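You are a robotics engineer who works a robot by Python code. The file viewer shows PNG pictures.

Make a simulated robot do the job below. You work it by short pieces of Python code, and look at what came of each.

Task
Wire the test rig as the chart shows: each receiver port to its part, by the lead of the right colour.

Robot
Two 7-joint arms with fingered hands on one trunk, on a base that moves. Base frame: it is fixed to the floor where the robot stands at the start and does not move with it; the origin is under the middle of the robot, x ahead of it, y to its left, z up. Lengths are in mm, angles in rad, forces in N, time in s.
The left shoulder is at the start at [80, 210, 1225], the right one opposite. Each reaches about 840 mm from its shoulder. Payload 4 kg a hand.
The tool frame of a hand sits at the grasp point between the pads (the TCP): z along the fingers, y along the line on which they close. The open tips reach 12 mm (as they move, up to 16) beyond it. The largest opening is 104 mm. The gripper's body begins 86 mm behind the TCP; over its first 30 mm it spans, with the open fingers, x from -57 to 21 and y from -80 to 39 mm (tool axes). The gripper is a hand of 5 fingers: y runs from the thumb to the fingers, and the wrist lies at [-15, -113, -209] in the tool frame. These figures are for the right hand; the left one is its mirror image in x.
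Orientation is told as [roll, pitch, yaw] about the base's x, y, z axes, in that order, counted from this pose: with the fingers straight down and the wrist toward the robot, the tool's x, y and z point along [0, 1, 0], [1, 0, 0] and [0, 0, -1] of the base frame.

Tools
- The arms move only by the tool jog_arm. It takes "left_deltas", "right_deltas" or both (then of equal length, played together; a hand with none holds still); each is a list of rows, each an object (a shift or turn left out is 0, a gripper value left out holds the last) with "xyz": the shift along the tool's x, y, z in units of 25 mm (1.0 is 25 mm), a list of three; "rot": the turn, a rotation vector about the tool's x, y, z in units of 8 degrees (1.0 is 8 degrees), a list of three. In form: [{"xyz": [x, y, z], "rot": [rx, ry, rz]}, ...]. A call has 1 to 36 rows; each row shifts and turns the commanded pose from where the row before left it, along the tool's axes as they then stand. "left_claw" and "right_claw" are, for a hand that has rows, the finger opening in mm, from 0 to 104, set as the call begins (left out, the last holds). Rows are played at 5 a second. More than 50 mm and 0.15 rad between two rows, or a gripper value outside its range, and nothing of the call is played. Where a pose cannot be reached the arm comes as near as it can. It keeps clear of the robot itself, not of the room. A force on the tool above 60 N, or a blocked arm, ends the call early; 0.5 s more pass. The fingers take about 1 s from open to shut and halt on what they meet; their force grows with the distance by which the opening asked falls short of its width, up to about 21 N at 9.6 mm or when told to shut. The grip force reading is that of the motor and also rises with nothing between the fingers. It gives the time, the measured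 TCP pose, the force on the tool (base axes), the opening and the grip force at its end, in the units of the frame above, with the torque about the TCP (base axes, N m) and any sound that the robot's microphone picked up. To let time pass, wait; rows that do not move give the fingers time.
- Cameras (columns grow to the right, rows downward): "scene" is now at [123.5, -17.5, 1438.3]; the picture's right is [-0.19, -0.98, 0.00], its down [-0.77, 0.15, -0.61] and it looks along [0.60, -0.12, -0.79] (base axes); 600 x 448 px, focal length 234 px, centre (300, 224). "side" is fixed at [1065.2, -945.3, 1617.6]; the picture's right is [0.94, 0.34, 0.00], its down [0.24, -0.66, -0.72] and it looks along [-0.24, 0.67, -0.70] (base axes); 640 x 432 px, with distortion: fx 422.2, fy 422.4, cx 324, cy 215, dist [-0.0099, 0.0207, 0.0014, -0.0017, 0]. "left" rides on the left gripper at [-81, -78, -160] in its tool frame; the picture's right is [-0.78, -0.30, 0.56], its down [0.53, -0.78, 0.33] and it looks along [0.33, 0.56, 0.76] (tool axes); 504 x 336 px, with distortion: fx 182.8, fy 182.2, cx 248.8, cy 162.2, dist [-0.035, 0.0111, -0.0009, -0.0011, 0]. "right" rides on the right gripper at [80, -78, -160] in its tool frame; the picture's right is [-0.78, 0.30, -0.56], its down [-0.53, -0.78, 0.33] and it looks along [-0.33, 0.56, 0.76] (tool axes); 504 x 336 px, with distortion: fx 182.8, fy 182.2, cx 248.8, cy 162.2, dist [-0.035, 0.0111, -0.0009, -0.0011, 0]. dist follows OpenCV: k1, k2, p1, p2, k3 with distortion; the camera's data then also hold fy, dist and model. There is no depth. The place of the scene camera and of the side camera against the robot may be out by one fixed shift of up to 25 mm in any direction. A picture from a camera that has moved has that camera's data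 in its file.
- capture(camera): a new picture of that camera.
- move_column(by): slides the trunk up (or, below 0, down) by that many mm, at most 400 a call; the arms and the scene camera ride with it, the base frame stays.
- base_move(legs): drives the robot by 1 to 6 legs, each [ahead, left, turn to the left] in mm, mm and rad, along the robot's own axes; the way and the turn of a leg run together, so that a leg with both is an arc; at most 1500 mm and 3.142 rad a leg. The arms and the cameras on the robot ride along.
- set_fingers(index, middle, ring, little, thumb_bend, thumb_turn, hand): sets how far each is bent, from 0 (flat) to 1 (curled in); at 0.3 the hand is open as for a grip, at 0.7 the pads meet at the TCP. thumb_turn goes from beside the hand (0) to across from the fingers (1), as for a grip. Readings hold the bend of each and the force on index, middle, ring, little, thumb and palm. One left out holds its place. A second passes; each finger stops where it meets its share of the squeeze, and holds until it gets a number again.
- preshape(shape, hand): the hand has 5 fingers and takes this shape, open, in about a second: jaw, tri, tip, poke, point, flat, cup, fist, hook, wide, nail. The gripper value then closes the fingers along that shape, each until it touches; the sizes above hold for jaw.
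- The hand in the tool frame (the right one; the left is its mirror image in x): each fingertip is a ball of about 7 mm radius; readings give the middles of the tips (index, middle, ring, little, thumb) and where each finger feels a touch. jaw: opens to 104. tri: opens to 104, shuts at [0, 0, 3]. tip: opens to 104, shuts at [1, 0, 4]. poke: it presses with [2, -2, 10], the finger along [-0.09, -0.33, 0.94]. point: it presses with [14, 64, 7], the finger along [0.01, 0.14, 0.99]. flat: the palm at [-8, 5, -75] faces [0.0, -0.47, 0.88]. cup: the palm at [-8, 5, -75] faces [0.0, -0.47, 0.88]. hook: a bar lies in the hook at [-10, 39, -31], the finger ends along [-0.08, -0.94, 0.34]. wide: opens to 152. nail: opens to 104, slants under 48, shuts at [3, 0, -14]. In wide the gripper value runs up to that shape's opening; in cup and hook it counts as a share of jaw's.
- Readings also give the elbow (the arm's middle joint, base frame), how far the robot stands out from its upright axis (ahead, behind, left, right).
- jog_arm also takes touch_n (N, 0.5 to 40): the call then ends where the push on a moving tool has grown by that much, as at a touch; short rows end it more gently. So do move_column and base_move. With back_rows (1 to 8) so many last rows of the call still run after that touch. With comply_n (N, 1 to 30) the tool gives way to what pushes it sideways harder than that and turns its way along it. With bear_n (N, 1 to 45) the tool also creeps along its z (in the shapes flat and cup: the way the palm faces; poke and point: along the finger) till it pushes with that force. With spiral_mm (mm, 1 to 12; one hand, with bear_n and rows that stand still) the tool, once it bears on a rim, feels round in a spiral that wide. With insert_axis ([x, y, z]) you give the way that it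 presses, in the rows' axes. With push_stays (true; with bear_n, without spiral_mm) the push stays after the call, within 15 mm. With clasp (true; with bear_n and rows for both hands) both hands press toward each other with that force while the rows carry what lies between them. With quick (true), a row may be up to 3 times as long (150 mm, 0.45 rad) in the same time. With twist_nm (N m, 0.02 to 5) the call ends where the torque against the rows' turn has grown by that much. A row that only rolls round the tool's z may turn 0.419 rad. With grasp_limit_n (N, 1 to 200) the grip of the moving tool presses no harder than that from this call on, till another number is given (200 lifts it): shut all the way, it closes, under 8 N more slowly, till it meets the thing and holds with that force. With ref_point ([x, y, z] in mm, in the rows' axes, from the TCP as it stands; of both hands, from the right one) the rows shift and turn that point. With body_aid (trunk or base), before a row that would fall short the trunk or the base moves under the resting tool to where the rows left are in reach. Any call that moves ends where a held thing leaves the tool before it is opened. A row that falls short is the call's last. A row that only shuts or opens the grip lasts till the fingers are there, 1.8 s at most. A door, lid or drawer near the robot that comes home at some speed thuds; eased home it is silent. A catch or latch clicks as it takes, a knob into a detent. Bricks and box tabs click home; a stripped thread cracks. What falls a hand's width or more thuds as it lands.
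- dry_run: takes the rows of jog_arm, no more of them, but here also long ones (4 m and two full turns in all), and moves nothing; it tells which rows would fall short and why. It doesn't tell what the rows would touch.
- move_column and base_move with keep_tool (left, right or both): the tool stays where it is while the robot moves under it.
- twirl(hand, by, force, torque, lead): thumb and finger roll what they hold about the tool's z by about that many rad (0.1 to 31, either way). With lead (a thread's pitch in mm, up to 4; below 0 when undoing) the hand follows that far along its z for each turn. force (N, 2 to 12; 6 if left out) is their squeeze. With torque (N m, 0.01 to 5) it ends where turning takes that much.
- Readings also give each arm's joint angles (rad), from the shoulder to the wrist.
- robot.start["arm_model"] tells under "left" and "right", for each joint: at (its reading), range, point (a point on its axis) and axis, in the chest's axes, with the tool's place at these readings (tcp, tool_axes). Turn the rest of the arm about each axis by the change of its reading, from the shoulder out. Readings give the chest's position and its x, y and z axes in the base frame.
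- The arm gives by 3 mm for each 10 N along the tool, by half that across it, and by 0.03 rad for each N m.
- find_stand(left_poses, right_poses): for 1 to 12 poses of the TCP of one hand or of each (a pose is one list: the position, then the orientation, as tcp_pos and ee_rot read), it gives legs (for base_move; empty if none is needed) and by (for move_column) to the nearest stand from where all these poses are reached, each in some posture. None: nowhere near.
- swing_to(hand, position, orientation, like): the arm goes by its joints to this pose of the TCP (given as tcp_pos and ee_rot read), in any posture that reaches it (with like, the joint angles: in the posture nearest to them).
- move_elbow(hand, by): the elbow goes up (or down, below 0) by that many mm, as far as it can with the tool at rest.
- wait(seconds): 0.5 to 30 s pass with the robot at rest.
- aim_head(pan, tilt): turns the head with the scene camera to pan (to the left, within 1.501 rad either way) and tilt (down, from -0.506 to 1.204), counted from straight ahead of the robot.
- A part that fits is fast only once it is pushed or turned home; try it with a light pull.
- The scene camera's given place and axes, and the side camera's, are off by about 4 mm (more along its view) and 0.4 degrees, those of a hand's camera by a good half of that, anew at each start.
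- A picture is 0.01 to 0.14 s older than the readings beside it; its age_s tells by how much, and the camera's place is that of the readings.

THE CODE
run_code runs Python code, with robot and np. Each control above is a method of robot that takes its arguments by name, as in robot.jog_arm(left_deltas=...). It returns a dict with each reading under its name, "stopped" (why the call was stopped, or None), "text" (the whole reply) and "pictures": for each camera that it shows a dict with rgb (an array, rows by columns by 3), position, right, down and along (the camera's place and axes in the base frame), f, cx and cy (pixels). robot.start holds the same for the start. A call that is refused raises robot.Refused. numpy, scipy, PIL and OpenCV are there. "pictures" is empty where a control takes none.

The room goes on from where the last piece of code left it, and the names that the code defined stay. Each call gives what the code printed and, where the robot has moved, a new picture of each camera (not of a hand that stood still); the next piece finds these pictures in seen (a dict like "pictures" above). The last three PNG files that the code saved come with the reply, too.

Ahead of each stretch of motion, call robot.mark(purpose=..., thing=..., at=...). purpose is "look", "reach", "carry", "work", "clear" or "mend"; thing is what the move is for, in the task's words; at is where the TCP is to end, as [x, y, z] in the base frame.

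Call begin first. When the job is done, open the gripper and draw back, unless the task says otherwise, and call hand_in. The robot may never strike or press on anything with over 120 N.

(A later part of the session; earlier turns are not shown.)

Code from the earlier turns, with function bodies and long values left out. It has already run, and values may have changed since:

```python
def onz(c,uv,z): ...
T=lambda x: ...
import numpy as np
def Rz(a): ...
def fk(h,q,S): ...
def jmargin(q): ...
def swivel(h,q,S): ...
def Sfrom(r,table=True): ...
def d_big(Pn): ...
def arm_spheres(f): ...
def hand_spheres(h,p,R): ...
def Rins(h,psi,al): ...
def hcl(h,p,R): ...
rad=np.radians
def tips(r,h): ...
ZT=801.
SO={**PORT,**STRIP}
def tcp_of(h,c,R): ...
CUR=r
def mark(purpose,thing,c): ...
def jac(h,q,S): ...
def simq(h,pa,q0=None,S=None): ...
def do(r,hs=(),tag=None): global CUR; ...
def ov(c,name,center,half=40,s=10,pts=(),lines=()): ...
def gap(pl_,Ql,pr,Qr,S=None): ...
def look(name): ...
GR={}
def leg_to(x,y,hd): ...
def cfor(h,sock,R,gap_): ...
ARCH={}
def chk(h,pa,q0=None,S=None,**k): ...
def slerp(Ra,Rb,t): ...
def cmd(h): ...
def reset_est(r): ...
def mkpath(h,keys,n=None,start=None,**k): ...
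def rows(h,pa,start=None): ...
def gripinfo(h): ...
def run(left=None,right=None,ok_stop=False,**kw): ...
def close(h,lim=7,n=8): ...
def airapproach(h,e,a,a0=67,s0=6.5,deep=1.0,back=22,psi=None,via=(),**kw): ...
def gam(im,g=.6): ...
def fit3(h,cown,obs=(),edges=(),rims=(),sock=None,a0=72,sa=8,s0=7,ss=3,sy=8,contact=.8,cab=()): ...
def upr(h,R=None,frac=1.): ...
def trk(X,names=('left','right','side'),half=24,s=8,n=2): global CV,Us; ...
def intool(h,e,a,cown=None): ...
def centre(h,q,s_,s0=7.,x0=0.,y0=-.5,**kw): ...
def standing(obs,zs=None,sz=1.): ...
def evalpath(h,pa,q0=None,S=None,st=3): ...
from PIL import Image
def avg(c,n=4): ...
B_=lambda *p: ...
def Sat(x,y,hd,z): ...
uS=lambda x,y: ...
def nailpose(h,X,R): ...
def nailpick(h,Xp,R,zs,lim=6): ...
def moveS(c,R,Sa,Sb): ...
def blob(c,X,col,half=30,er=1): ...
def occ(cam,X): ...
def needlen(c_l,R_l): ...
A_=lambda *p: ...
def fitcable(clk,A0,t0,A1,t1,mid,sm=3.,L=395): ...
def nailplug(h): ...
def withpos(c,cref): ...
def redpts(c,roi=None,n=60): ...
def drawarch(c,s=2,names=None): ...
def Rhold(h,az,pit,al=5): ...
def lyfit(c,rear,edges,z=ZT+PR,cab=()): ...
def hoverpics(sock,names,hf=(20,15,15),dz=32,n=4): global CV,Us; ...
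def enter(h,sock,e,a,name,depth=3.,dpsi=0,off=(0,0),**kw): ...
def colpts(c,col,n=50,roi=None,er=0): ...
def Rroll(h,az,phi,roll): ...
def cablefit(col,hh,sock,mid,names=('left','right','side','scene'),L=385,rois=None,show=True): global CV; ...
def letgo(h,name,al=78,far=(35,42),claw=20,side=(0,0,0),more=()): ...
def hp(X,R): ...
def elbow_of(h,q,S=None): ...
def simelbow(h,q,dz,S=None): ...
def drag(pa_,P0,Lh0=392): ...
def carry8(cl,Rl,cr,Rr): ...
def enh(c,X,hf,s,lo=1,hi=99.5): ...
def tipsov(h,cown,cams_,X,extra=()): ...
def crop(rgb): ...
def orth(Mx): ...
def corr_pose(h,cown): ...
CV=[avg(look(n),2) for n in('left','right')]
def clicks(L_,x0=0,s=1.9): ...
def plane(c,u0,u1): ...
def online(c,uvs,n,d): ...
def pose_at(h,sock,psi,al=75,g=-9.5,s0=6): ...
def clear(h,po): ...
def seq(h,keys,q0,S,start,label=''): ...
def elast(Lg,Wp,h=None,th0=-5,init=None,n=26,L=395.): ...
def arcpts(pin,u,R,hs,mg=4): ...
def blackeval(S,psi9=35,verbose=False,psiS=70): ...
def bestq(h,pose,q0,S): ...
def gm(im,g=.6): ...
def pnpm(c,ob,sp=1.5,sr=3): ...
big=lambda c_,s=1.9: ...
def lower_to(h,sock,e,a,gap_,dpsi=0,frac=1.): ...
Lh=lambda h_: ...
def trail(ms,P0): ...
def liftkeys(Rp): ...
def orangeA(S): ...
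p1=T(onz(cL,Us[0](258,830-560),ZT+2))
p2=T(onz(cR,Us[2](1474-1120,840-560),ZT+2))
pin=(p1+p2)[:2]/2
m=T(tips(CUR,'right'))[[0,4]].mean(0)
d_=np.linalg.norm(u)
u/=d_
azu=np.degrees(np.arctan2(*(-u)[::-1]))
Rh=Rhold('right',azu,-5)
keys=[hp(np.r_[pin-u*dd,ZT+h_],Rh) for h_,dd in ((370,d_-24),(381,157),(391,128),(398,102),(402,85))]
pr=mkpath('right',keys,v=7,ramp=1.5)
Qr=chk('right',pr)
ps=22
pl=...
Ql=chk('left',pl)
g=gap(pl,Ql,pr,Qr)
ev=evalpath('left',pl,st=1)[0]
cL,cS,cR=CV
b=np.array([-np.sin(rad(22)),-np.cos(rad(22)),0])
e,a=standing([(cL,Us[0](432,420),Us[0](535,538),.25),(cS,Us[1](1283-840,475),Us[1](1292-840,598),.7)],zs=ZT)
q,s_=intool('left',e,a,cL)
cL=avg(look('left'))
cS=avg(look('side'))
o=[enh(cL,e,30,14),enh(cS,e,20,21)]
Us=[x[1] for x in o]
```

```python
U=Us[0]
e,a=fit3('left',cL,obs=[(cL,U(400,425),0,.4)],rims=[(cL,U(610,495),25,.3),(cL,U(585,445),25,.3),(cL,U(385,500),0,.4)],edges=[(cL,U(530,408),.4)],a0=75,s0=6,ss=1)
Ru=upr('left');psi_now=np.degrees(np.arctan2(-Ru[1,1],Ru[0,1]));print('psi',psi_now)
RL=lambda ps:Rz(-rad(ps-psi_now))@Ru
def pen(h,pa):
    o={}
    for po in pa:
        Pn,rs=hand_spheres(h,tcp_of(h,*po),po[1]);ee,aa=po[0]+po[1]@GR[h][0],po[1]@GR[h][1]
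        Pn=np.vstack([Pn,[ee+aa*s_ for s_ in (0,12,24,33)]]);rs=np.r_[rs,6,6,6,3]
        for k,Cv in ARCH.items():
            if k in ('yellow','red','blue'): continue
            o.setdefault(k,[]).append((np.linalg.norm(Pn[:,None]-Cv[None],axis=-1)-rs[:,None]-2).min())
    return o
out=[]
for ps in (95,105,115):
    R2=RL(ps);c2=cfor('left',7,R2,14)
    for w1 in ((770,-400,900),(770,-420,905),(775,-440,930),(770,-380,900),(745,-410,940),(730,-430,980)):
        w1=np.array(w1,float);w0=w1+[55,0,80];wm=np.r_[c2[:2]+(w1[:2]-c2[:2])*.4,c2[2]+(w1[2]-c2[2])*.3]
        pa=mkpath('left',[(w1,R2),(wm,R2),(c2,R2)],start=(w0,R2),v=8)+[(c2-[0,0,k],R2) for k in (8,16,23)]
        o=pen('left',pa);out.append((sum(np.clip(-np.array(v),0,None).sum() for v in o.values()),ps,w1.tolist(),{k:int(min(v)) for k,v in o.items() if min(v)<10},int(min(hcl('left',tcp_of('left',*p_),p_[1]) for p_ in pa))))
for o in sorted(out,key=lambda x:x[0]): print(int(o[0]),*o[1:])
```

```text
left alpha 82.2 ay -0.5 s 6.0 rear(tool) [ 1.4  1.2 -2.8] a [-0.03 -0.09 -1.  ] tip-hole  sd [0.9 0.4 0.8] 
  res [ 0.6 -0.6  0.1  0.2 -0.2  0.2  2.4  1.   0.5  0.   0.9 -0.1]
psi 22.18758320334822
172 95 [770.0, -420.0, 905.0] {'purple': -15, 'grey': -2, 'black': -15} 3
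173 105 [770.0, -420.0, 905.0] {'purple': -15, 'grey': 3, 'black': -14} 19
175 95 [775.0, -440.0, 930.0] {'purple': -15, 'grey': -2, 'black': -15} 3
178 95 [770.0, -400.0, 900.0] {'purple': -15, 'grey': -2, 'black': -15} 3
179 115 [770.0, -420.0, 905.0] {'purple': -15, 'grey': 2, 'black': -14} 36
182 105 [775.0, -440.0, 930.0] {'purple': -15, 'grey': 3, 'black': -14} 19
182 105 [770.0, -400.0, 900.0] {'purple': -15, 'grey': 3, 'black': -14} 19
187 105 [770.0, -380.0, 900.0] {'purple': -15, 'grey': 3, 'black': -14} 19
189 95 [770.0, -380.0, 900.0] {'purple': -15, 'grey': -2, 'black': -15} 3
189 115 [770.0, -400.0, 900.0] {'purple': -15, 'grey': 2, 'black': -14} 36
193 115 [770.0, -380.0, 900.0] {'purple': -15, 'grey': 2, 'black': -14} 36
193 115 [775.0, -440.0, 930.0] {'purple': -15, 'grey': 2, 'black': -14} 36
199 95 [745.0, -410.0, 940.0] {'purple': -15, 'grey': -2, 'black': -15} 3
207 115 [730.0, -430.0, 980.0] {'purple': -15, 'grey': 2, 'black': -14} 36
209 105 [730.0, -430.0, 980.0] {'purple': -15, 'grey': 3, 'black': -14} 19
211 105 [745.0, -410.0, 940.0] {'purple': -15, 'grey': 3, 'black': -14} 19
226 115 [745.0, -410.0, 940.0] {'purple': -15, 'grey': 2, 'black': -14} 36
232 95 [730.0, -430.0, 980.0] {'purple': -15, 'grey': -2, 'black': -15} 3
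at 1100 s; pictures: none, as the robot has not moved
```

```python
cl,Rl=cmd('left');cr,Rr=cmd('right');S0=Sfrom(CUR)
R1=RL(45);plA=mkpath('left',[(cl+[0,-12,60],slerp(Rl,R1,.15)),(np.array([585,-690,1060.]),R1)],v=17)
prA=mkpath('right',[hp([635,-830,1215],Rhold('right',-68,-5)),hp([640,-945,1215],Rhold('right',-80,-5))],n=len(plA))
Ql=chk('left',plA);Qr=chk('right',prA);print('gap',gap(plA,Ql,prA,Qr),evalpath('left',plA,st=1)[0],evalpath('right',prA)[0])
chord=lambda pl,pr:[int(np.linalg.norm(p_[0]+[0,0,6]-(q_[0]-q_[1][:,2]*18.5))) for p_,q_ in zip(pl[::3]+pl[-1:],pr[::3]+pr[-1:])]
print(chord(plA,prA))
def stageB(x,y,hd,z=None,ps=108,verbose=True):
    S=Sat(x,y,hd,S0[0][2] if z is None else z);dr=[]
    for t in np.linspace(0,1,9):
        St=Sat(120+(x-120)*t,-503+(y+503)*t,-15+(hd+15)*t,S0[0][2]);po=moveS(*plA[-1],S0,St);Pn,rs=arm_spheres(fk('left',Ql[-1],St))
        dr.append((int(hcl('left',tcp_of('left',*po),po[1])),int((d_big(Pn)-rs).min()),int(min(min(v) for v in pen('left',[po]).values())),int(hcl('right',tcp_of('right',*moveS(*prA[-1],S0,St)),moveS(*prA[-1],S0,St)[1]))))
    print(x,y,hd,'drive min',np.min(dr,0),'left ends',po[0].round(0),'right',moveS(*prA[-1],S0,S)[0].round(0))
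    R2=RL(ps);c2=cfor('left',7,R2,14);sl=moveS(*plA[-1],S0,S);sr=moveS(*prA[-1],S0,S)
    pl=mkpath('left',[(np.array([860,-440,1010.]),slerp(sl[1],R2,.6)),(np.array([815,-415,955.]),R2),(np.array([770,-420,908.]),R2),(c2,R2)],start=sl,v=14);pl+=[(c2-[0,0,23],R2)]
    pr=mkpath('right',[hp([880,-660,1190],Rhold('right',-72,-5)),hp([800,-590,1145],Rhold('right',-72,-5))],start=sr,n=len(pl))
    el,Ql2=evalpath('left',pl,Ql[-1],S);er,Qr2=evalpath('right',pr,Qr[-1],S);print('   L',el,Ql2[-1].round(2));print('   R',er,Qr2[-1].round(2),'gap',gap(pl,Ql2,pr,Qr2,S),chord(pl,pr))
    p3=mkpath('right',[hp([860,-660,1010],Rroll('right',-98,15,22)),(np.array([860,-610,930.]),Rins('right',rad(15),rad(76))),(np.array([870,-470,980.]),Rins('right',rad(55),rad(76))),pose_at('right','LAMPS',80,g=27),pose_at('right','LAMPS',80)],start=pr[-1])
    er,Q3=evalpath('right',p3,Qr2[-1],S);print('   R lamps',er,Q3[-1].round(2))
for x,y,hd in ((429,-470,0),(429,-430,0),(420,-440,-8),(400,-400,-15)): stageB(x,y,hd)
```

```text
left n 16 armcl 77 handcl 73 jm 0.45 err 0.0 sw [107, 109, 112, 115, 119, 123] qend [ 0.2   1.49 -2.12  1.47  0.81 -0.56  1.35]
  rig 78@0 table 37 {}
right n 16 armcl 390 handcl 246 jm 0.66 err 0.0 sw [90, 89, 89, 88, 87, 87] qend [ 1.01  1.49 -1.61  1.36  1.47 -0.78 -0.09]
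  rig 375@0 table 391 {}
gap 188 {'j2': 1.49, 'jm': 0.45, 'q6': 0.54, 'arm': 77, 'body': 98, 'hcl': 73, 'err': 0.0, 'dq': 0.09} {'j2': 1.5, 'jm': 0.66, 'q6': 0.76, 'arm': 390, 'body': 193, 'hcl': 246, 'err': 0.0, 'dq': 0.03}
[376, 350, 326, 306, 299, 303, 303]
429 -470 0 drive min [ 60 121  54 -41] left ends [ 929. -530. 1061.] right [1050. -767. 1199.]
   L {'j2': 1.69, 'jm': -0.01, 'q6': 0.05, 'arm': 105, 'body': 133, 'hcl': 24, 'err': 0.0, 'dq': 0.33} [ 0.22  1.06 -2.56  1.16 -0.23  0.39  1.15]
   R {'j2': 1.52, 'jm': 0.24, 'q6': 0.76, 'arm': 74, 'body': 72, 'hcl': -38, 'err': 0.0, 'dq': 0.07} [ 1.07  1.13 -2.03  2.32  0.25 -1.28  1.12] gap 180 [305, 320, 335, 345, 356, 361, 361, 355, 343, 347, 347]
   R lamps {'j2': 1.51, 'jm': -0.01, 'q6': 0.08, 'arm': 124, 'body': 79, 'hcl': 93, 'err': 0.0, 'dq': 0.34} [-0.23  1.05 -2.57  0.73  0.45  0.44  1.36]
429 -430 0 drive min [ 60 119  49 -41] left ends [ 929. -490. 1061.] right [1050. -727. 1199.]
   L {'j2': 1.68, 'jm': -0.01, 'q6': 0.03, 'arm': 105, 'body': 122, 'hcl': 24, 'err': 0.0, 'dq': 0.33} [ 0.06  1.07 -2.56  1.11 -0.07  0.37  1.13]
   R {'j2': 1.51, 'jm': 0.22, 'q6': 0.76, 'arm': 74, 'body': 83, 'hcl': -37, 'err': 0.0, 'dq': 0.06} [ 1.33  1.14 -2.05  2.34  0.3  -1.14  0.93] gap 180 [305, 320, 334, 346, 359, 362, 361, 352, 337, 347]
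   R lamps {'j2': 1.32, 'jm': 0.21, 'q6': 0.1, 'arm': 130, 'body': 92, 'hcl': 93, 'err': 0.0, 'dq': 0.45} [ 0.19  0.76 -1.84  0.82  1.99 -0.58 -1.11]
420 -440 -8 drive min [ 78 123  56  17] left ends [ 907. -569. 1061.] right [ 994. -821. 1199.]
   L {'j2': 1.69, 'jm': -0.01, 'q6': 0.01, 'arm': 103, 'body': 140, 'hcl': 24, 'err': 0.0, 'dq': 0.23} [ 0.32  1.05 -2.56  1.2  -0.21  0.32  1.17]
   R {'j2': 1.51, 'jm': 0.35, 'q6': 0.76, 'arm': 138, 'body': 103, 'hcl': 19, 'err': 0.0, 'dq': 0.05} [ 0.97  1.19 -1.94  2.22  0.38 -1.15  1.01] gap 180 [304, 318, 332, 340, 345, 354, 355, 353, 347, 336, 347]
   R lamps {'j2': 1.26, 'jm': 0.29, 'q6': 0.15, 'arm': 125, 'body': 74, 'hcl': 93, 'err': 0.0, 'dq': 0.38} [-0.16  0.78 -1.65  0.57  2.08 -0.68 -1.23]
400 -400 -15 drive min [114 124  58  86] left ends [ 868. -588. 1061.] right [ 923. -848. 1199.]
   L {'j2': 1.69, 'jm': -0.01, 'q6': 0.03, 'arm': 100, 'body': 141, 'hcl': 24, 'err': 0.0, 'dq': 0.25} [ 0.34  1.05 -2.56  1.18 -0.1   0.3   1.14]
   R {'j2': 1.5, 'jm': 0.5, 'q6': 0.76, 'arm': 212, 'body': 149, 'hcl': 86, 'err': 0.0, 'dq': 0.05} [ 0.89  1.25 -1.86  2.07  0.55 -0.99  0.85] gap 180 [304, 318, 330, 337, 339, 346, 351, 352, 348, 340, 347, 347]
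   R lamps {'j2': 1.24, 'jm': 0.27, 'q6': 0.38, 'arm': 91, 'body': 58, 'hcl': 93, 'err': 0.0, 'dq': 0.15} [-0.36  0.8  -1.4   0.3   2.05 -0.86 -1.43]
at 1100 s; pictures: none, as the robot has not moved
```

```python
def swscan(h,pose,q0,S):
    q=simq(h,[pose]*3,q0,S)[-1];out=[]
    for sg in (1,-1):
        qq=q.copy()
        for it in range(45):
            f=fk(h,qq,S);err=np.linalg.norm(f['p']-tcp_of(h,*pose));Pn,rs=arm_spheres(f)
            if err<1: out.append((int(np.degrees(swivel(h,qq,S))),round(float(jmargin(qq[None]).min()),2),int((d_big(Pn)-rs).min())))
            n=np.linalg.svd(jac(h,qq,S)[2])[2][-1]
            if it==0: n=n*sg
            elif n@pn<0: n=-n
            pn=n;qq=simq(h,[pose],qq+n*.1,S)[-1]
    d={}
    for s_,j_,c_ in out: d[int(round(s_/15)*15)]=(j_,c_)
    return dict(sorted(d.items()))
R2=RL(108);po=(cfor('left',7,R2,-9.5),R2)
for x,y,hd in ((429,-470,0),(425,-430,-8),(425,-400,-15),(400,-400,-15)):
    S=Sat(x,y,hd,1438);print(x,y,hd,swscan('left',po,np.array([.3,1.05,-2.5,1.18,-.2,.35,1.15]),S));print('     R',swscan('right',pose_at('right','LAMPS',75),np.array([-.1,.78,-1.65,.6,2.,-.68,-1.2]),S))
```

```text
429 -470 0 {-180: (-0.47, 90), -165: (-0.64, 90), -150: (-0.78, 90), -135: (-0.98, 90), -120: (-1.12, 85), -105: (-1.26, 69), -90: (-1.39, 49), -75: (-1.57, 21), -60: (-1.65, 8), 15: (0.41, -37), 30: (0.52, -37), 45: (0.74, -27), 60: (0.82, -9), 75: (0.69, 11), 90: (0.52, 47), 105: (0.4, 71), 120: (0.26, 90), 135: (-0.02, 104), 150: (-0.17, 96), 165: (-0.33, 92), 180: (-0.4, 91)}
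     R {-180: (-1.53, 141), -165: (-1.82, 139), -150: (-2.02, 132), -135: (-2.22, 123), -120: (-2.41, 111), -45: (0.75, 19), -30: (0.75, 17), -15: (0.75, 15), 0: (0.75, 25), 15: (0.75, 46), 30: (0.75, 67), 45: (0.75, 86), 60: (0.75, 103), 75: (0.75, 117), 90: (0.75, 129), 105: (0.64, 142), 120: (0.23, 146), 135: (-0.26, 148), 150: (-0.83, 146), 165: (-1.22, 143), 180: (-1.38, 142)}
425 -430 -8 {-180: (-0.5, 89), -165: (-0.63, 89), -150: (-0.77, 89), -135: (-0.96, 90), -120: (-1.1, 82), -105: (-1.24, 65), -90: (-1.37, 45), -75: (-1.53, 17), 15: (0.42, -38), 30: (0.55, -36), 45: (0.71, -20), 60: (0.7, 3), 75: (0.58, 32), 90: (0.47, 61), 105: (0.33, 90), 120: (0.21, 102), 135: (-0.04, 102), 150: (-0.19, 94), 165: (-0.35, 90), 180: (-0.42, 90)}
     R {-180: (-1.27, 137), -165: (-1.57, 132), -150: (-1.86, 125), -135: (-2.07, 117), -120: (-2.33, 102), -105: (-2.46, 93), -45: (0.66, 29), -30: (0.66, 17), -15: (0.66, 9), 0: (0.66, 13), 15: (0.66, 27), 30: (0.66, 47), 45: (0.66, 66), 60: (0.66, 84), 75: (0.66, 98), 90: (0.66, 112), 105: (0.66, 122), 120: (0.27, 134), 135: (-0.14, 138), 150: (-0.55, 139), 165: (-0.95, 139), 180: (-1.11, 138)}
425 -400 -15 {-180: (-0.48, 89), -165: (-0.66, 89), -150: (-0.81, 89), -135: (-0.94, 90), -120: (-1.08, 82), -105: (-1.25, 58), -90: (-1.37, 36), -75: (-1.41, 29), 15: (-0.53, -36), 30: (0.29, -29), 45: (0.64, -12), 60: (0.6, 14), 75: (0.51, 37), 90: (0.42, 74), 105: (0.29, 100), 120: (0.19, 103), 135: (-0.08, 97), 150: (-0.21, 91), 165: (-0.36, 89), 180: (-0.44, 89)}
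     R {-180: (-1.13, 126), -165: (-1.44, 122), -150: (-1.67, 118), -135: (-1.95, 109), -120: (-2.16, 100), -105: (-2.44, 85), -90: (-2.5, 81), -60: (0.56, 39), -45: (0.56, 34), -30: (0.56, 18), -15: (0.56, 9), 0: (0.56, 10), 15: (0.56, 17), 30: (0.56, 32), 45: (0.56, 50), 60: (0.56, 69), 75: (0.56, 83), 90: (0.56, 96), 105: (0.56, 107), 120: (0.31, 120), 135: (-0.09, 125), 150: (-0.42, 127), 165: (-0.82, 127), 180: (-0.98, 127)}
400 -400 -15 {-180: (-0.51, 90), -165: (-0.69, 90), -150: (-0.84, 90), -135: (-0.98, 91), -120: (-1.17, 72), -105: (-1.31, 54), -90: (-1.44, 33), -75: (-1.56, 13), 15: (0.44, -38), 30: (0.59, -30), 45: (0.79, -15), 60: (0.75, 8), 75: (0.58, 42), 90: (0.46, 76), 105: (0.32, 96), 120: (0.21, 105), 135: (-0.06, 100), 150: (-0.23, 93), 165: (-0.39, 90), 180: (-0.46, 90)}
     R {-180: (-1.02, 111), -165: (-1.32, 107), -150: (-1.62, 101), -135: (-1.85, 95), -120: (-2.13, 85), -105: (-2.34, 76), -90: (-2.55, 65), -75: (0.38, 49), -60: (0.38, 45), -45: (0.38, 35), -30: (0.38, 24), -15: (0.38, 20), 0: (0.38, 20), 15: (0.38, 27), 30: (0.38, 37), 45: (0.38, 49), 60: (0.38, 61), 75: (0.38, 74), 90: (0.38, 85), 105: (0.38, 94), 120: (0.24, 106), 135: (-0.07, 110), 150: (-0.39, 112), 165: (-0.7, 113), 180: (-0.86, 112)}
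at 1100 s; pictures: none, as the robot has not moved
```

```python
prA=mkpath('right',[hp([622,-830,1215],Rhold('right',-70,-5)),hp([612,-940,1215],Rhold('right',-84,-5))],n=len(plA))
Ql=chk('left',plA);Qr=chk('right',prA);print('gap',gap(plA,Ql,prA,Qr),chord(plA,prA))
stageB(415,-410,-12)
mark('carry','orange lead to port 7',np.array([889,-572,1060.]))
r=run(left=plA,right=prA);gripinfo('left');gripinfo('right')
assert r['left_finger forces'][4]>3 and r['right_finger forces'][4]>3
print(leg_to(415,-410,rad(-12)))
```

```text
left n 16 armcl 77 handcl 73 jm 0.45 err 0.0 sw [107, 109, 112, 115, 119, 123] qend [ 0.2   1.49 -2.12  1.47  0.81 -0.56  1.35]
  rig 78@0 table 37 {}
right n 16 armcl 390 handcl 246 jm 0.65 err 0.0 sw [90, 89, 89, 89, 88, 88] qend [ 1.1   1.51 -1.64  1.51  1.35 -0.77  0.11]
  rig 375@0 table 391 {}
gap 176 [376, 349, 323, 302, 293, 295, 295]
415 -410 -12 drive min [ 91 123  55  77] left ends [ 892. -573. 1061.] right [ 932. -826. 1199.]
   L {'j2': 1.69, 'jm': -0.01, 'q6': 0.01, 'arm': 103, 'body': 138, 'hcl': 24, 'err': 0.0, 'dq': 0.26} [ 0.3   1.05 -2.56  1.19 -0.12  0.28  1.15]
   R {'j2': 1.51, 'jm': 0.41, 'q6': 0.77, 'arm': 202, 'body': 125, 'hcl': 77, 'err': 0.0, 'dq': 0.05} [ 0.98  1.21 -1.91  2.16  0.47 -1.05  0.89] gap 180 [296, 311, 324, 332, 336, 346, 349, 349, 345, 335, 347]
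   R lamps {'j2': 1.21, 'jm': 0.44, 'q6': 0.31, 'arm': 109, 'body': 69, 'hcl': 93, 'err': 0.0, 'dq': 0.17} [-0.2   0.77 -1.54  0.51  2.02 -0.77 -1.3 ]
left c [ 585.5 -690.7 1059.3] sw 122 jm 0.45 armcl 167 F [-0.6 -1.2 -1.2] w 5.1 ff [4.0, 5.7]
right c [ 612.8 -944.9 1197.7] sw 88 jm 0.65 armcl 515 F [-0.4  0.  -1.1] w 7.1 ff [4.5, 4.4]
  err {'left': [0.5, -0.7, -0.7], 'right': [-1.3, 0.0, 0.7]}
  tips [[-8.0, 6.4, 4.2], [9.2, 9.6, 3.1], [0.0, -10.7, 1.7]] touch [[-4.3, 4.0, 3.5], [4.7, 6.6, 4.1], None, None, [1.4, -5.0, 2.9]] [4.0, 5.6, 0.0, 0.0, 5.7, 0.1]
  tips [[3.9, 10.6, -14.3], [-8.0, -1.8, -59.1], [3.1, -13.1, -15.0]] touch [[3.7, 5.3, -12.6], None, None, None, [3.5, -7.8, -14.4]] [4.5, 0.1, 0.0, 0.1, 4.4, 0.1]
[265.6775510989324, 162.17203252322022, 0.05075724389965694]
at 1104 s; pictures: scene, right, left, side
```

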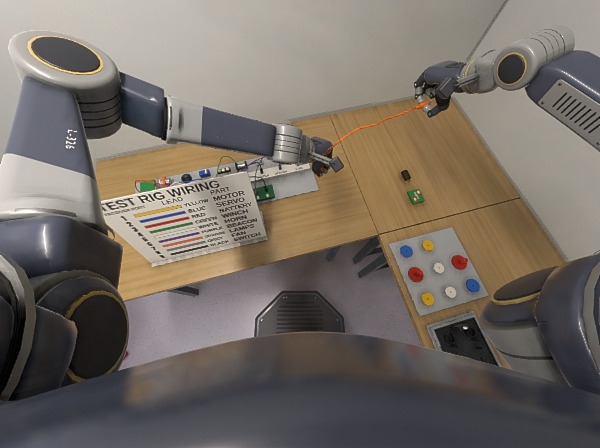

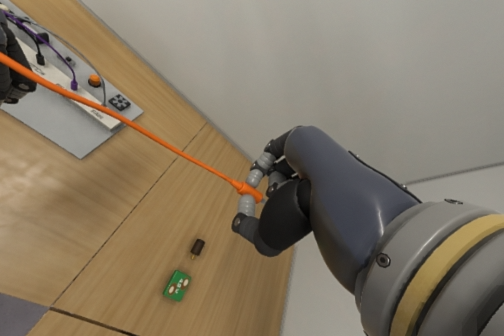

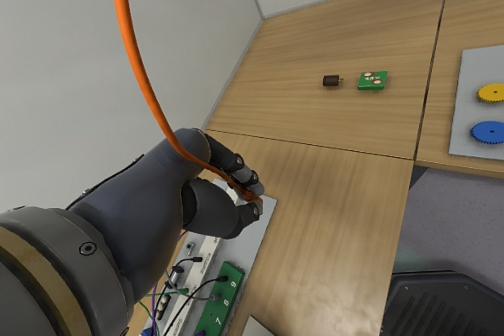

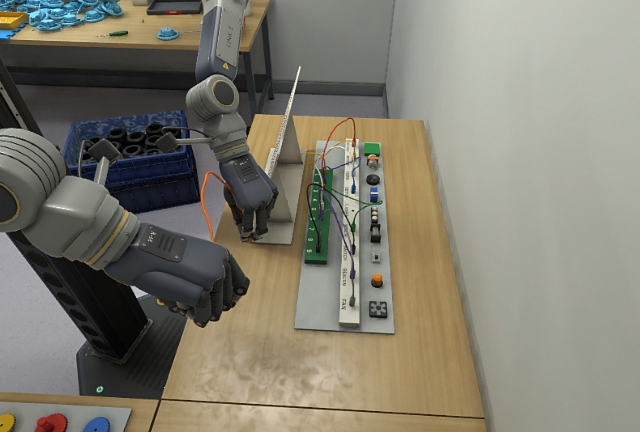

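```python
r=do(robot.base_move(legs=[leg_to(415,-410,rad(-12))]),['left','right']);reset_est(r);print(Sfrom(CUR)[0],r['stopped']);gripinfo('left');gripinfo('right')
cL=avg(look('left'));cR=avg(look('right'));cS=avg(look('side'));cC=avg(look('scene'))
Image.fromarray(np.hstack([drawarch(cS,2)[200:700,400:900],drawarch(cC,3)[350:850,550:1250]])).save('a.png')
```

```text
left c [ 892.7 -568.9 1059.9] sw 122 jm 0.45 armcl 155 F [-0.4  1.3 -0.7] w 3.5 ff [4.4, 5.9]
right c [ 934.  -820.8 1196.9] sw 88 jm 0.66 armcl 199 F [-0.1  0.  -0.6] w 7.2 ff [4.4, 4.6]
[ 422.38 -408.69 1439.5 ] None
  tips [[-8.9, 6.4, 3.4], [9.2, 9.6, 3.1], [0.3, -10.7, 3.0]] touch [[-4.0, 4.0, 2.9], [4.4, 5.2, 4.8], None, None, [1.2, -5.7, 3.6]] [4.4, 5.5, 0.1, 0.0, 5.9, 0.1]
  tips [[3.9, 10.6, -14.3], [-8.0, -1.8, -59.1], [4.0, -12.9, -16.3]] touch [[3.9, 5.2, -13.3], None, None, None, [3.2, -6.6, -15.0]] [4.4, 0.0, 0.1, 0.0, 4.6, 0.0]
at 1107 s; pictures: scene, right, left, side, a.png
```

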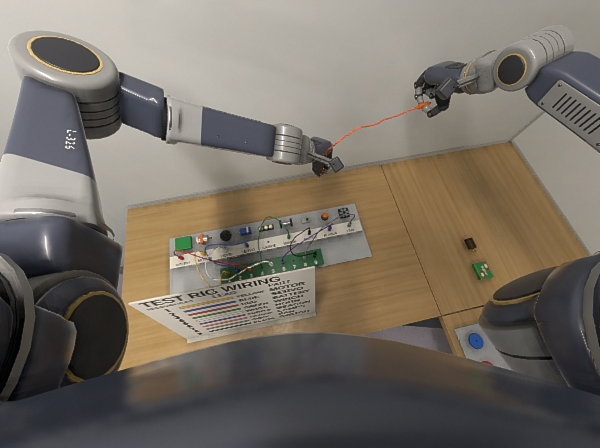

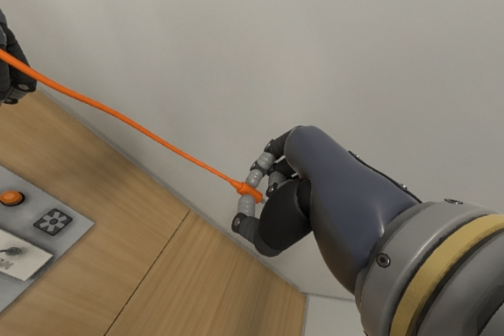

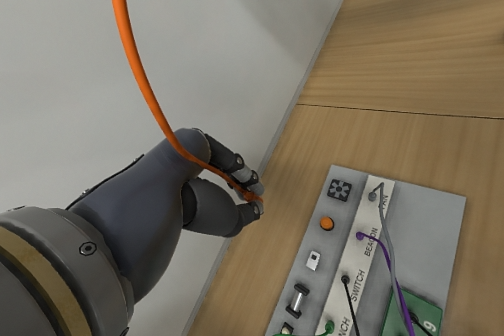

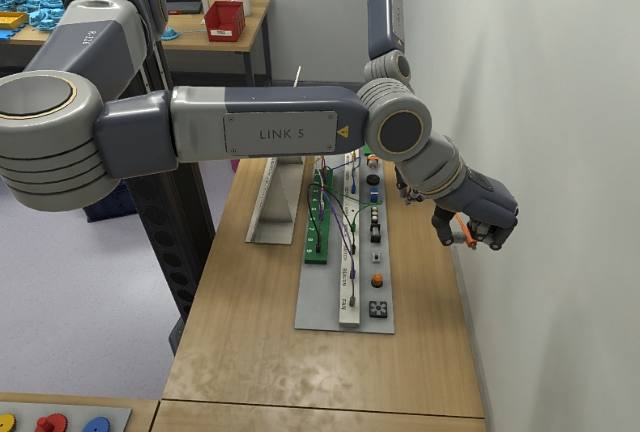

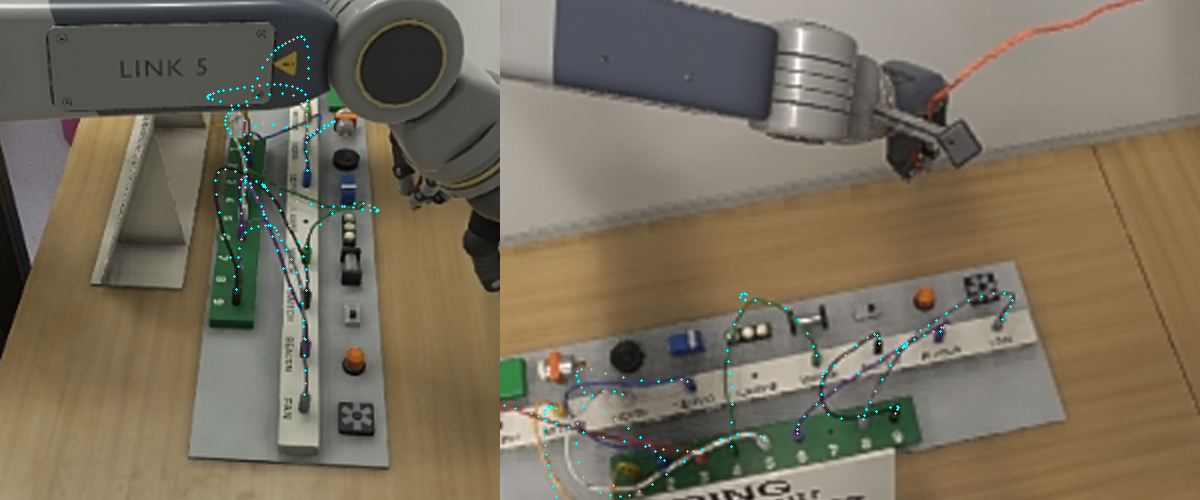

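```python
cl,Rl=cmd('left');cr,Rr=cmd('right');Ru=upr('left');psi_now=np.degrees(np.arctan2(-Ru[1,1],Ru[0,1]));print(psi_now)
RL=lambda ps:Rz(-rad(ps-psi_now))@Ru
R2=RL(108);c2=cfor('left',7,R2,18)
pl=mkpath('left',[(np.array([865,-460,1010.]),slerp(Rl,R2,.55)),(np.array([815,-415,955.]),R2),(np.array([770,-418,910.]),R2)],v=14)
n1=len(pl);pl+=mkpath('left',[(np.array([735,-432,885.]),R2),(c2,R2)],start=pl[-1],v=8,ramp=1)
pr=mkpath('right',[hp([900,-690,1185],Rhold('right',-76,-5)),hp([835,-610,1160],Rhold('right',-72,-5))],n=n1)
pr+=mkpath('right',[hp([795,-585,1140],Rhold('right',-68,-5))],start=pr[-1],n=len(pl)-n1)
Ql=chk('left',pl);Qr=chk('right',pr);print('gap',gap(pl,Ql,pr,Qr),chord(pl,pr),len(pl),{k:int(min(v)) for k,v in pen('left',pl).items()})
d=robot.dry_run(left_deltas=rows('left',pl[::2]+[pl[-1],(c2-[0,0,28],R2)]),right_deltas=rows('right',pr[::2]+pr[-1:]*2));print(d['text'][:200])
```

```text
41.8348253559938
left n 34 armcl 100 handcl 25 jm -0.01 err 0.0 sw [129, 145, 141, 138, 138, 138] qend [ 0.29  1.14 -2.57  1.3  -0.09  0.25  1.17]
  rig 27@33 table 75 {'purple': '-11@31', 'grey': '6@33', 'black': '-10@24'}
right n 34 armcl 198 handcl 75 jm 0.4 err 0.0 sw [88, 88, 86, 84, 84, 84] qend [ 1.02  1.21 -1.94  2.16  0.48 -0.98  0.83]
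  rig 279@33 table 329 {}
gap 168 [295, 302, 308, 313, 321, 325, 320, 319, 319, 317, 316, 316, 316] 34 {'green': 22, 'white': 49, 'purple': -11, 'grey': 6, 'black': -10}
every row is in reach
left fingertips at the last pose, as now bent (base frame): [[791.0, -226.0, 842.0], [809.0, -229.0, 840.0], [834.0, -215.0, 906.0], [847.0, -215.0, 909.0], [800.0, -209.0, 841.0
at 1107 s; pictures: scene, side
```

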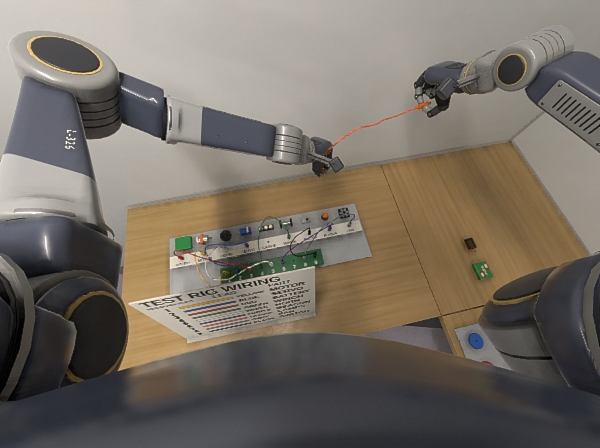

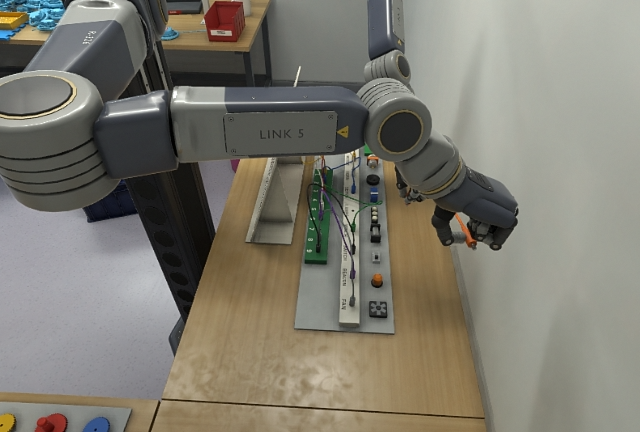

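```python
mark('carry','orange lead to port 7',c2)
r=run(left=pl[:n1],right=pr[:n1]);gripinfo('left');gripinfo('right')
cL=look('left');cS=look('side');cR=look('right');X=np.array([740,-440,900.])
Image.fromarray(np.hstack([gam(ov(cL,None,X,(130,110),3)[0]),gam(ov(cS,None,X,(50,55),6)[0]),gam(ov(cR,None,X,(60,66),5)[0])])).save('a.png')
```

```text
left c [ 769.4 -415.9  910.1] sw 128 jm 0.1 armcl 163 F [-0.   0.6 -0.1] w 4.0 ff [4.0, 6.0]
right c [ 837.8 -616.2 1141.6] sw 85 jm 0.5 armcl 248 F [-0.2  0.3  0.1] w 7.2 ff [4.4, 4.5]
  err {'left': [-0.6, 2.1, 0.1], 'right': [-0.3, -1.8, -0.4]}
  tips [[-8.9, 6.4, 3.4], [9.2, 9.6, 3.1], [1.3, -9.8, 3.4]] touch [[-3.5, 3.6, 3.2], [5.4, 6.5, 4.8], None, None, [1.2, -4.9, 3.5]] [4.0, 5.7, 0.0, 0.0, 6.0, 0.1]
  tips [[3.9, 10.6, -14.3], [-8.0, -1.8, -59.1], [4.0, -12.9, -16.3]] touch [[3.5, 4.9, -13.9], None, None, None, [2.8, -7.3, -14.5]] [4.4, 0.0, 0.1, 0.1, 4.5, 0.0]
at 1113 s; pictures: scene, right, left, side, a.png
```

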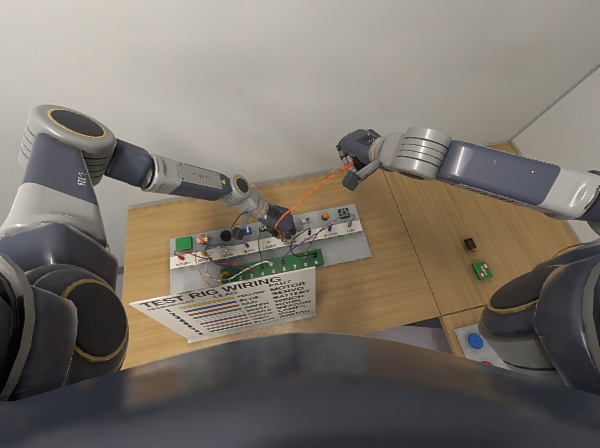

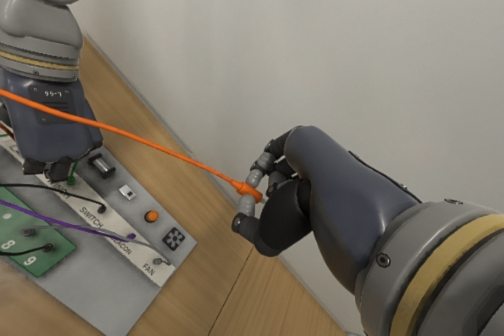

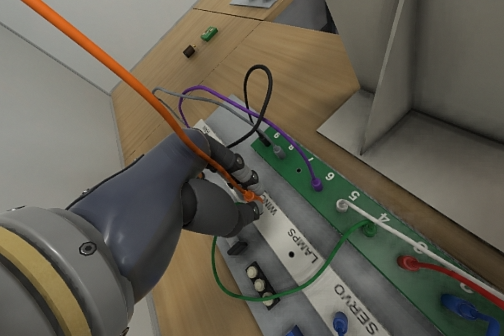

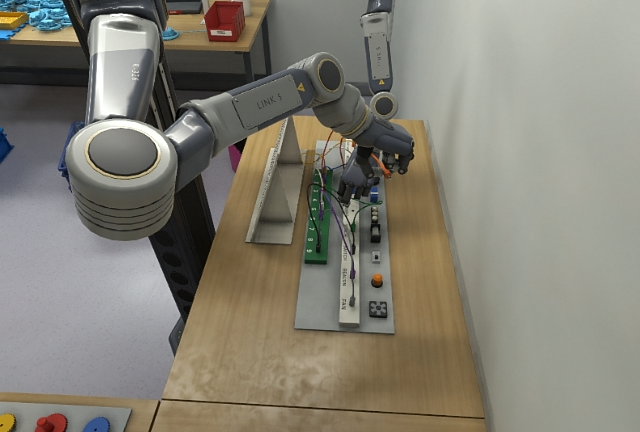

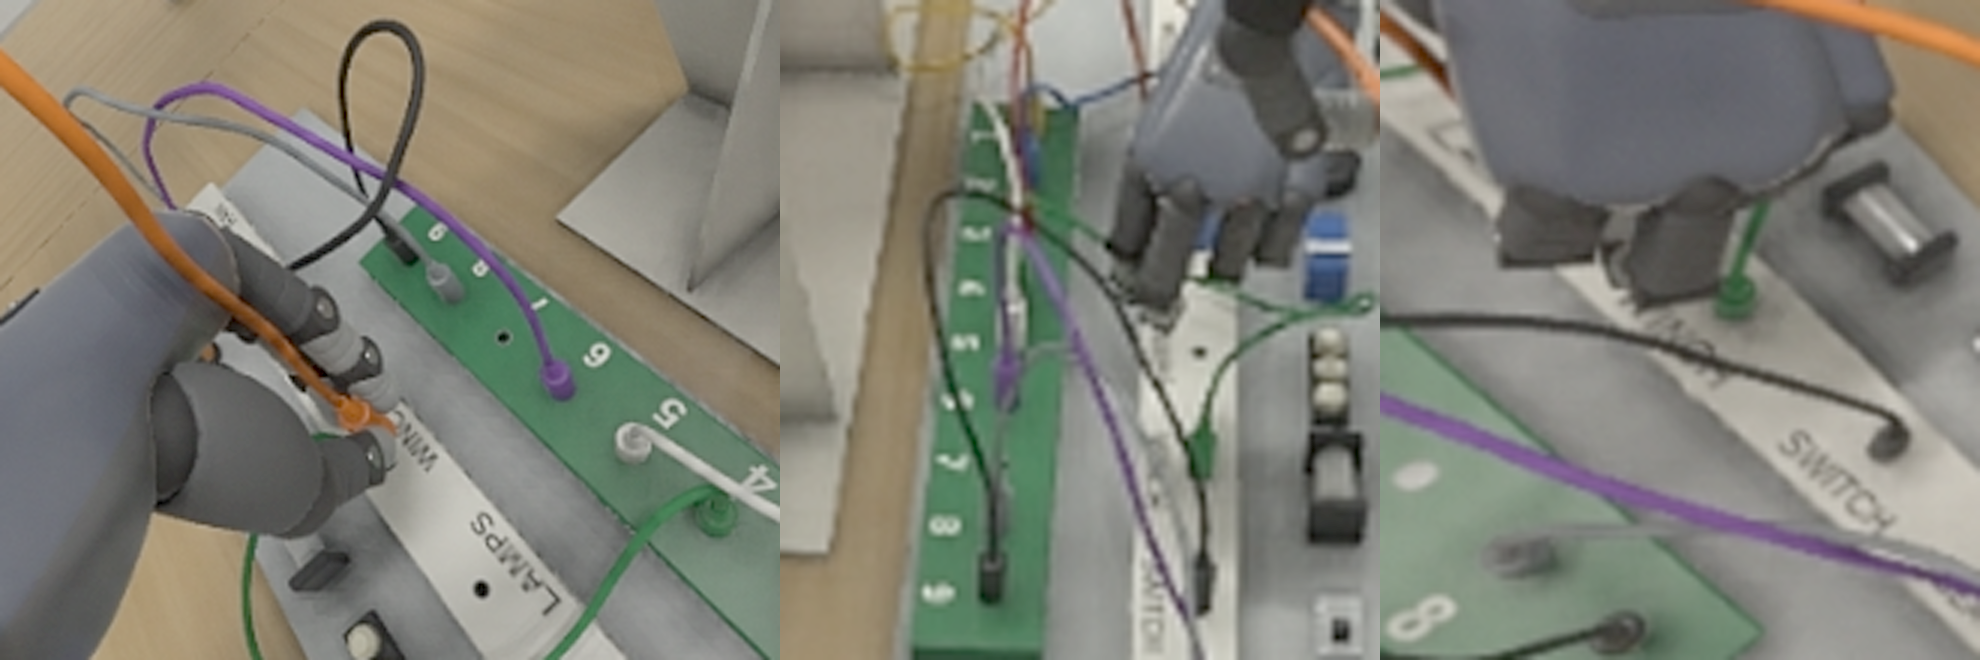

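```python
r=run(left=pl[n1:],right=pr[n1:]);gripinfo('left');gripinfo('right')
cL=avg(look('left'),6);cS=avg(look('side'),6);cR=avg(look('right'),6);cC=avg(look('scene'),6);X=np.array([725,-455,890.])
Image.fromarray(np.hstack([gam(ov(cL,None,X,(130,110),3)[0]),gam(ov(cS,None,X,(50,55),6)[0]),gam(ov(cR,None,X,(60,66),5)[0])])).save('b.png')
X2=SO[7]+[0,0,30];o=[enh(cL,X2,18,25),enh(cS,X2,11,20),enh(cR,X2,11,20),enh(cC,X2,11,20)];Us=[x[1] for x in o]
im=np.zeros((900,1780,3),np.uint8);im[:,:900]=o[0][0];im[:440,900:1340]=o[1][0];im[450:890,900:1340]=o[2][0];im[:440,1340:]=o[3][0];Image.fromarray(gam(im)).save('a.png')
```

```text
left c [ 702.1 -442.2  869.8] sw 132 jm 0.06 armcl 107 F [ 0.9  0.7 -0.1] w 3.4 ff [4.5, 6.3]
right c [ 797.7 -589.9 1122.7] sw 84 jm 0.41 armcl 218 F [ 0.4  0.6 -0.1] w 7.2 ff [4.4, 4.5]
  err {'left': [-1.3, -0.7, 0.5], 'right': [-0.7, -0.7, 0.7]}
  tips [[-8.9, 6.4, 3.4], [8.5, 10.5, 3.2], [0.0, -10.1, 2.9]] touch [[-5.0, 3.6, 3.3], [4.8, 5.7, 4.0], None, None, [1.0, -5.0, 2.7]] [4.5, 5.3, 0.0, 0.0, 6.3, 0.1]
  tips [[3.9, 10.6, -14.3], [-8.0, -1.8, -59.1], [4.0, -12.9, -16.3]] touch [[4.4, 4.3, -12.7], None, None, None, [3.3, -6.9, -14.7]] [4.4, 0.0, 0.0, 0.0, 4.5, 0.1]
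at 1116 s; pictures: scene, right, left, side, b.png, a.png
```

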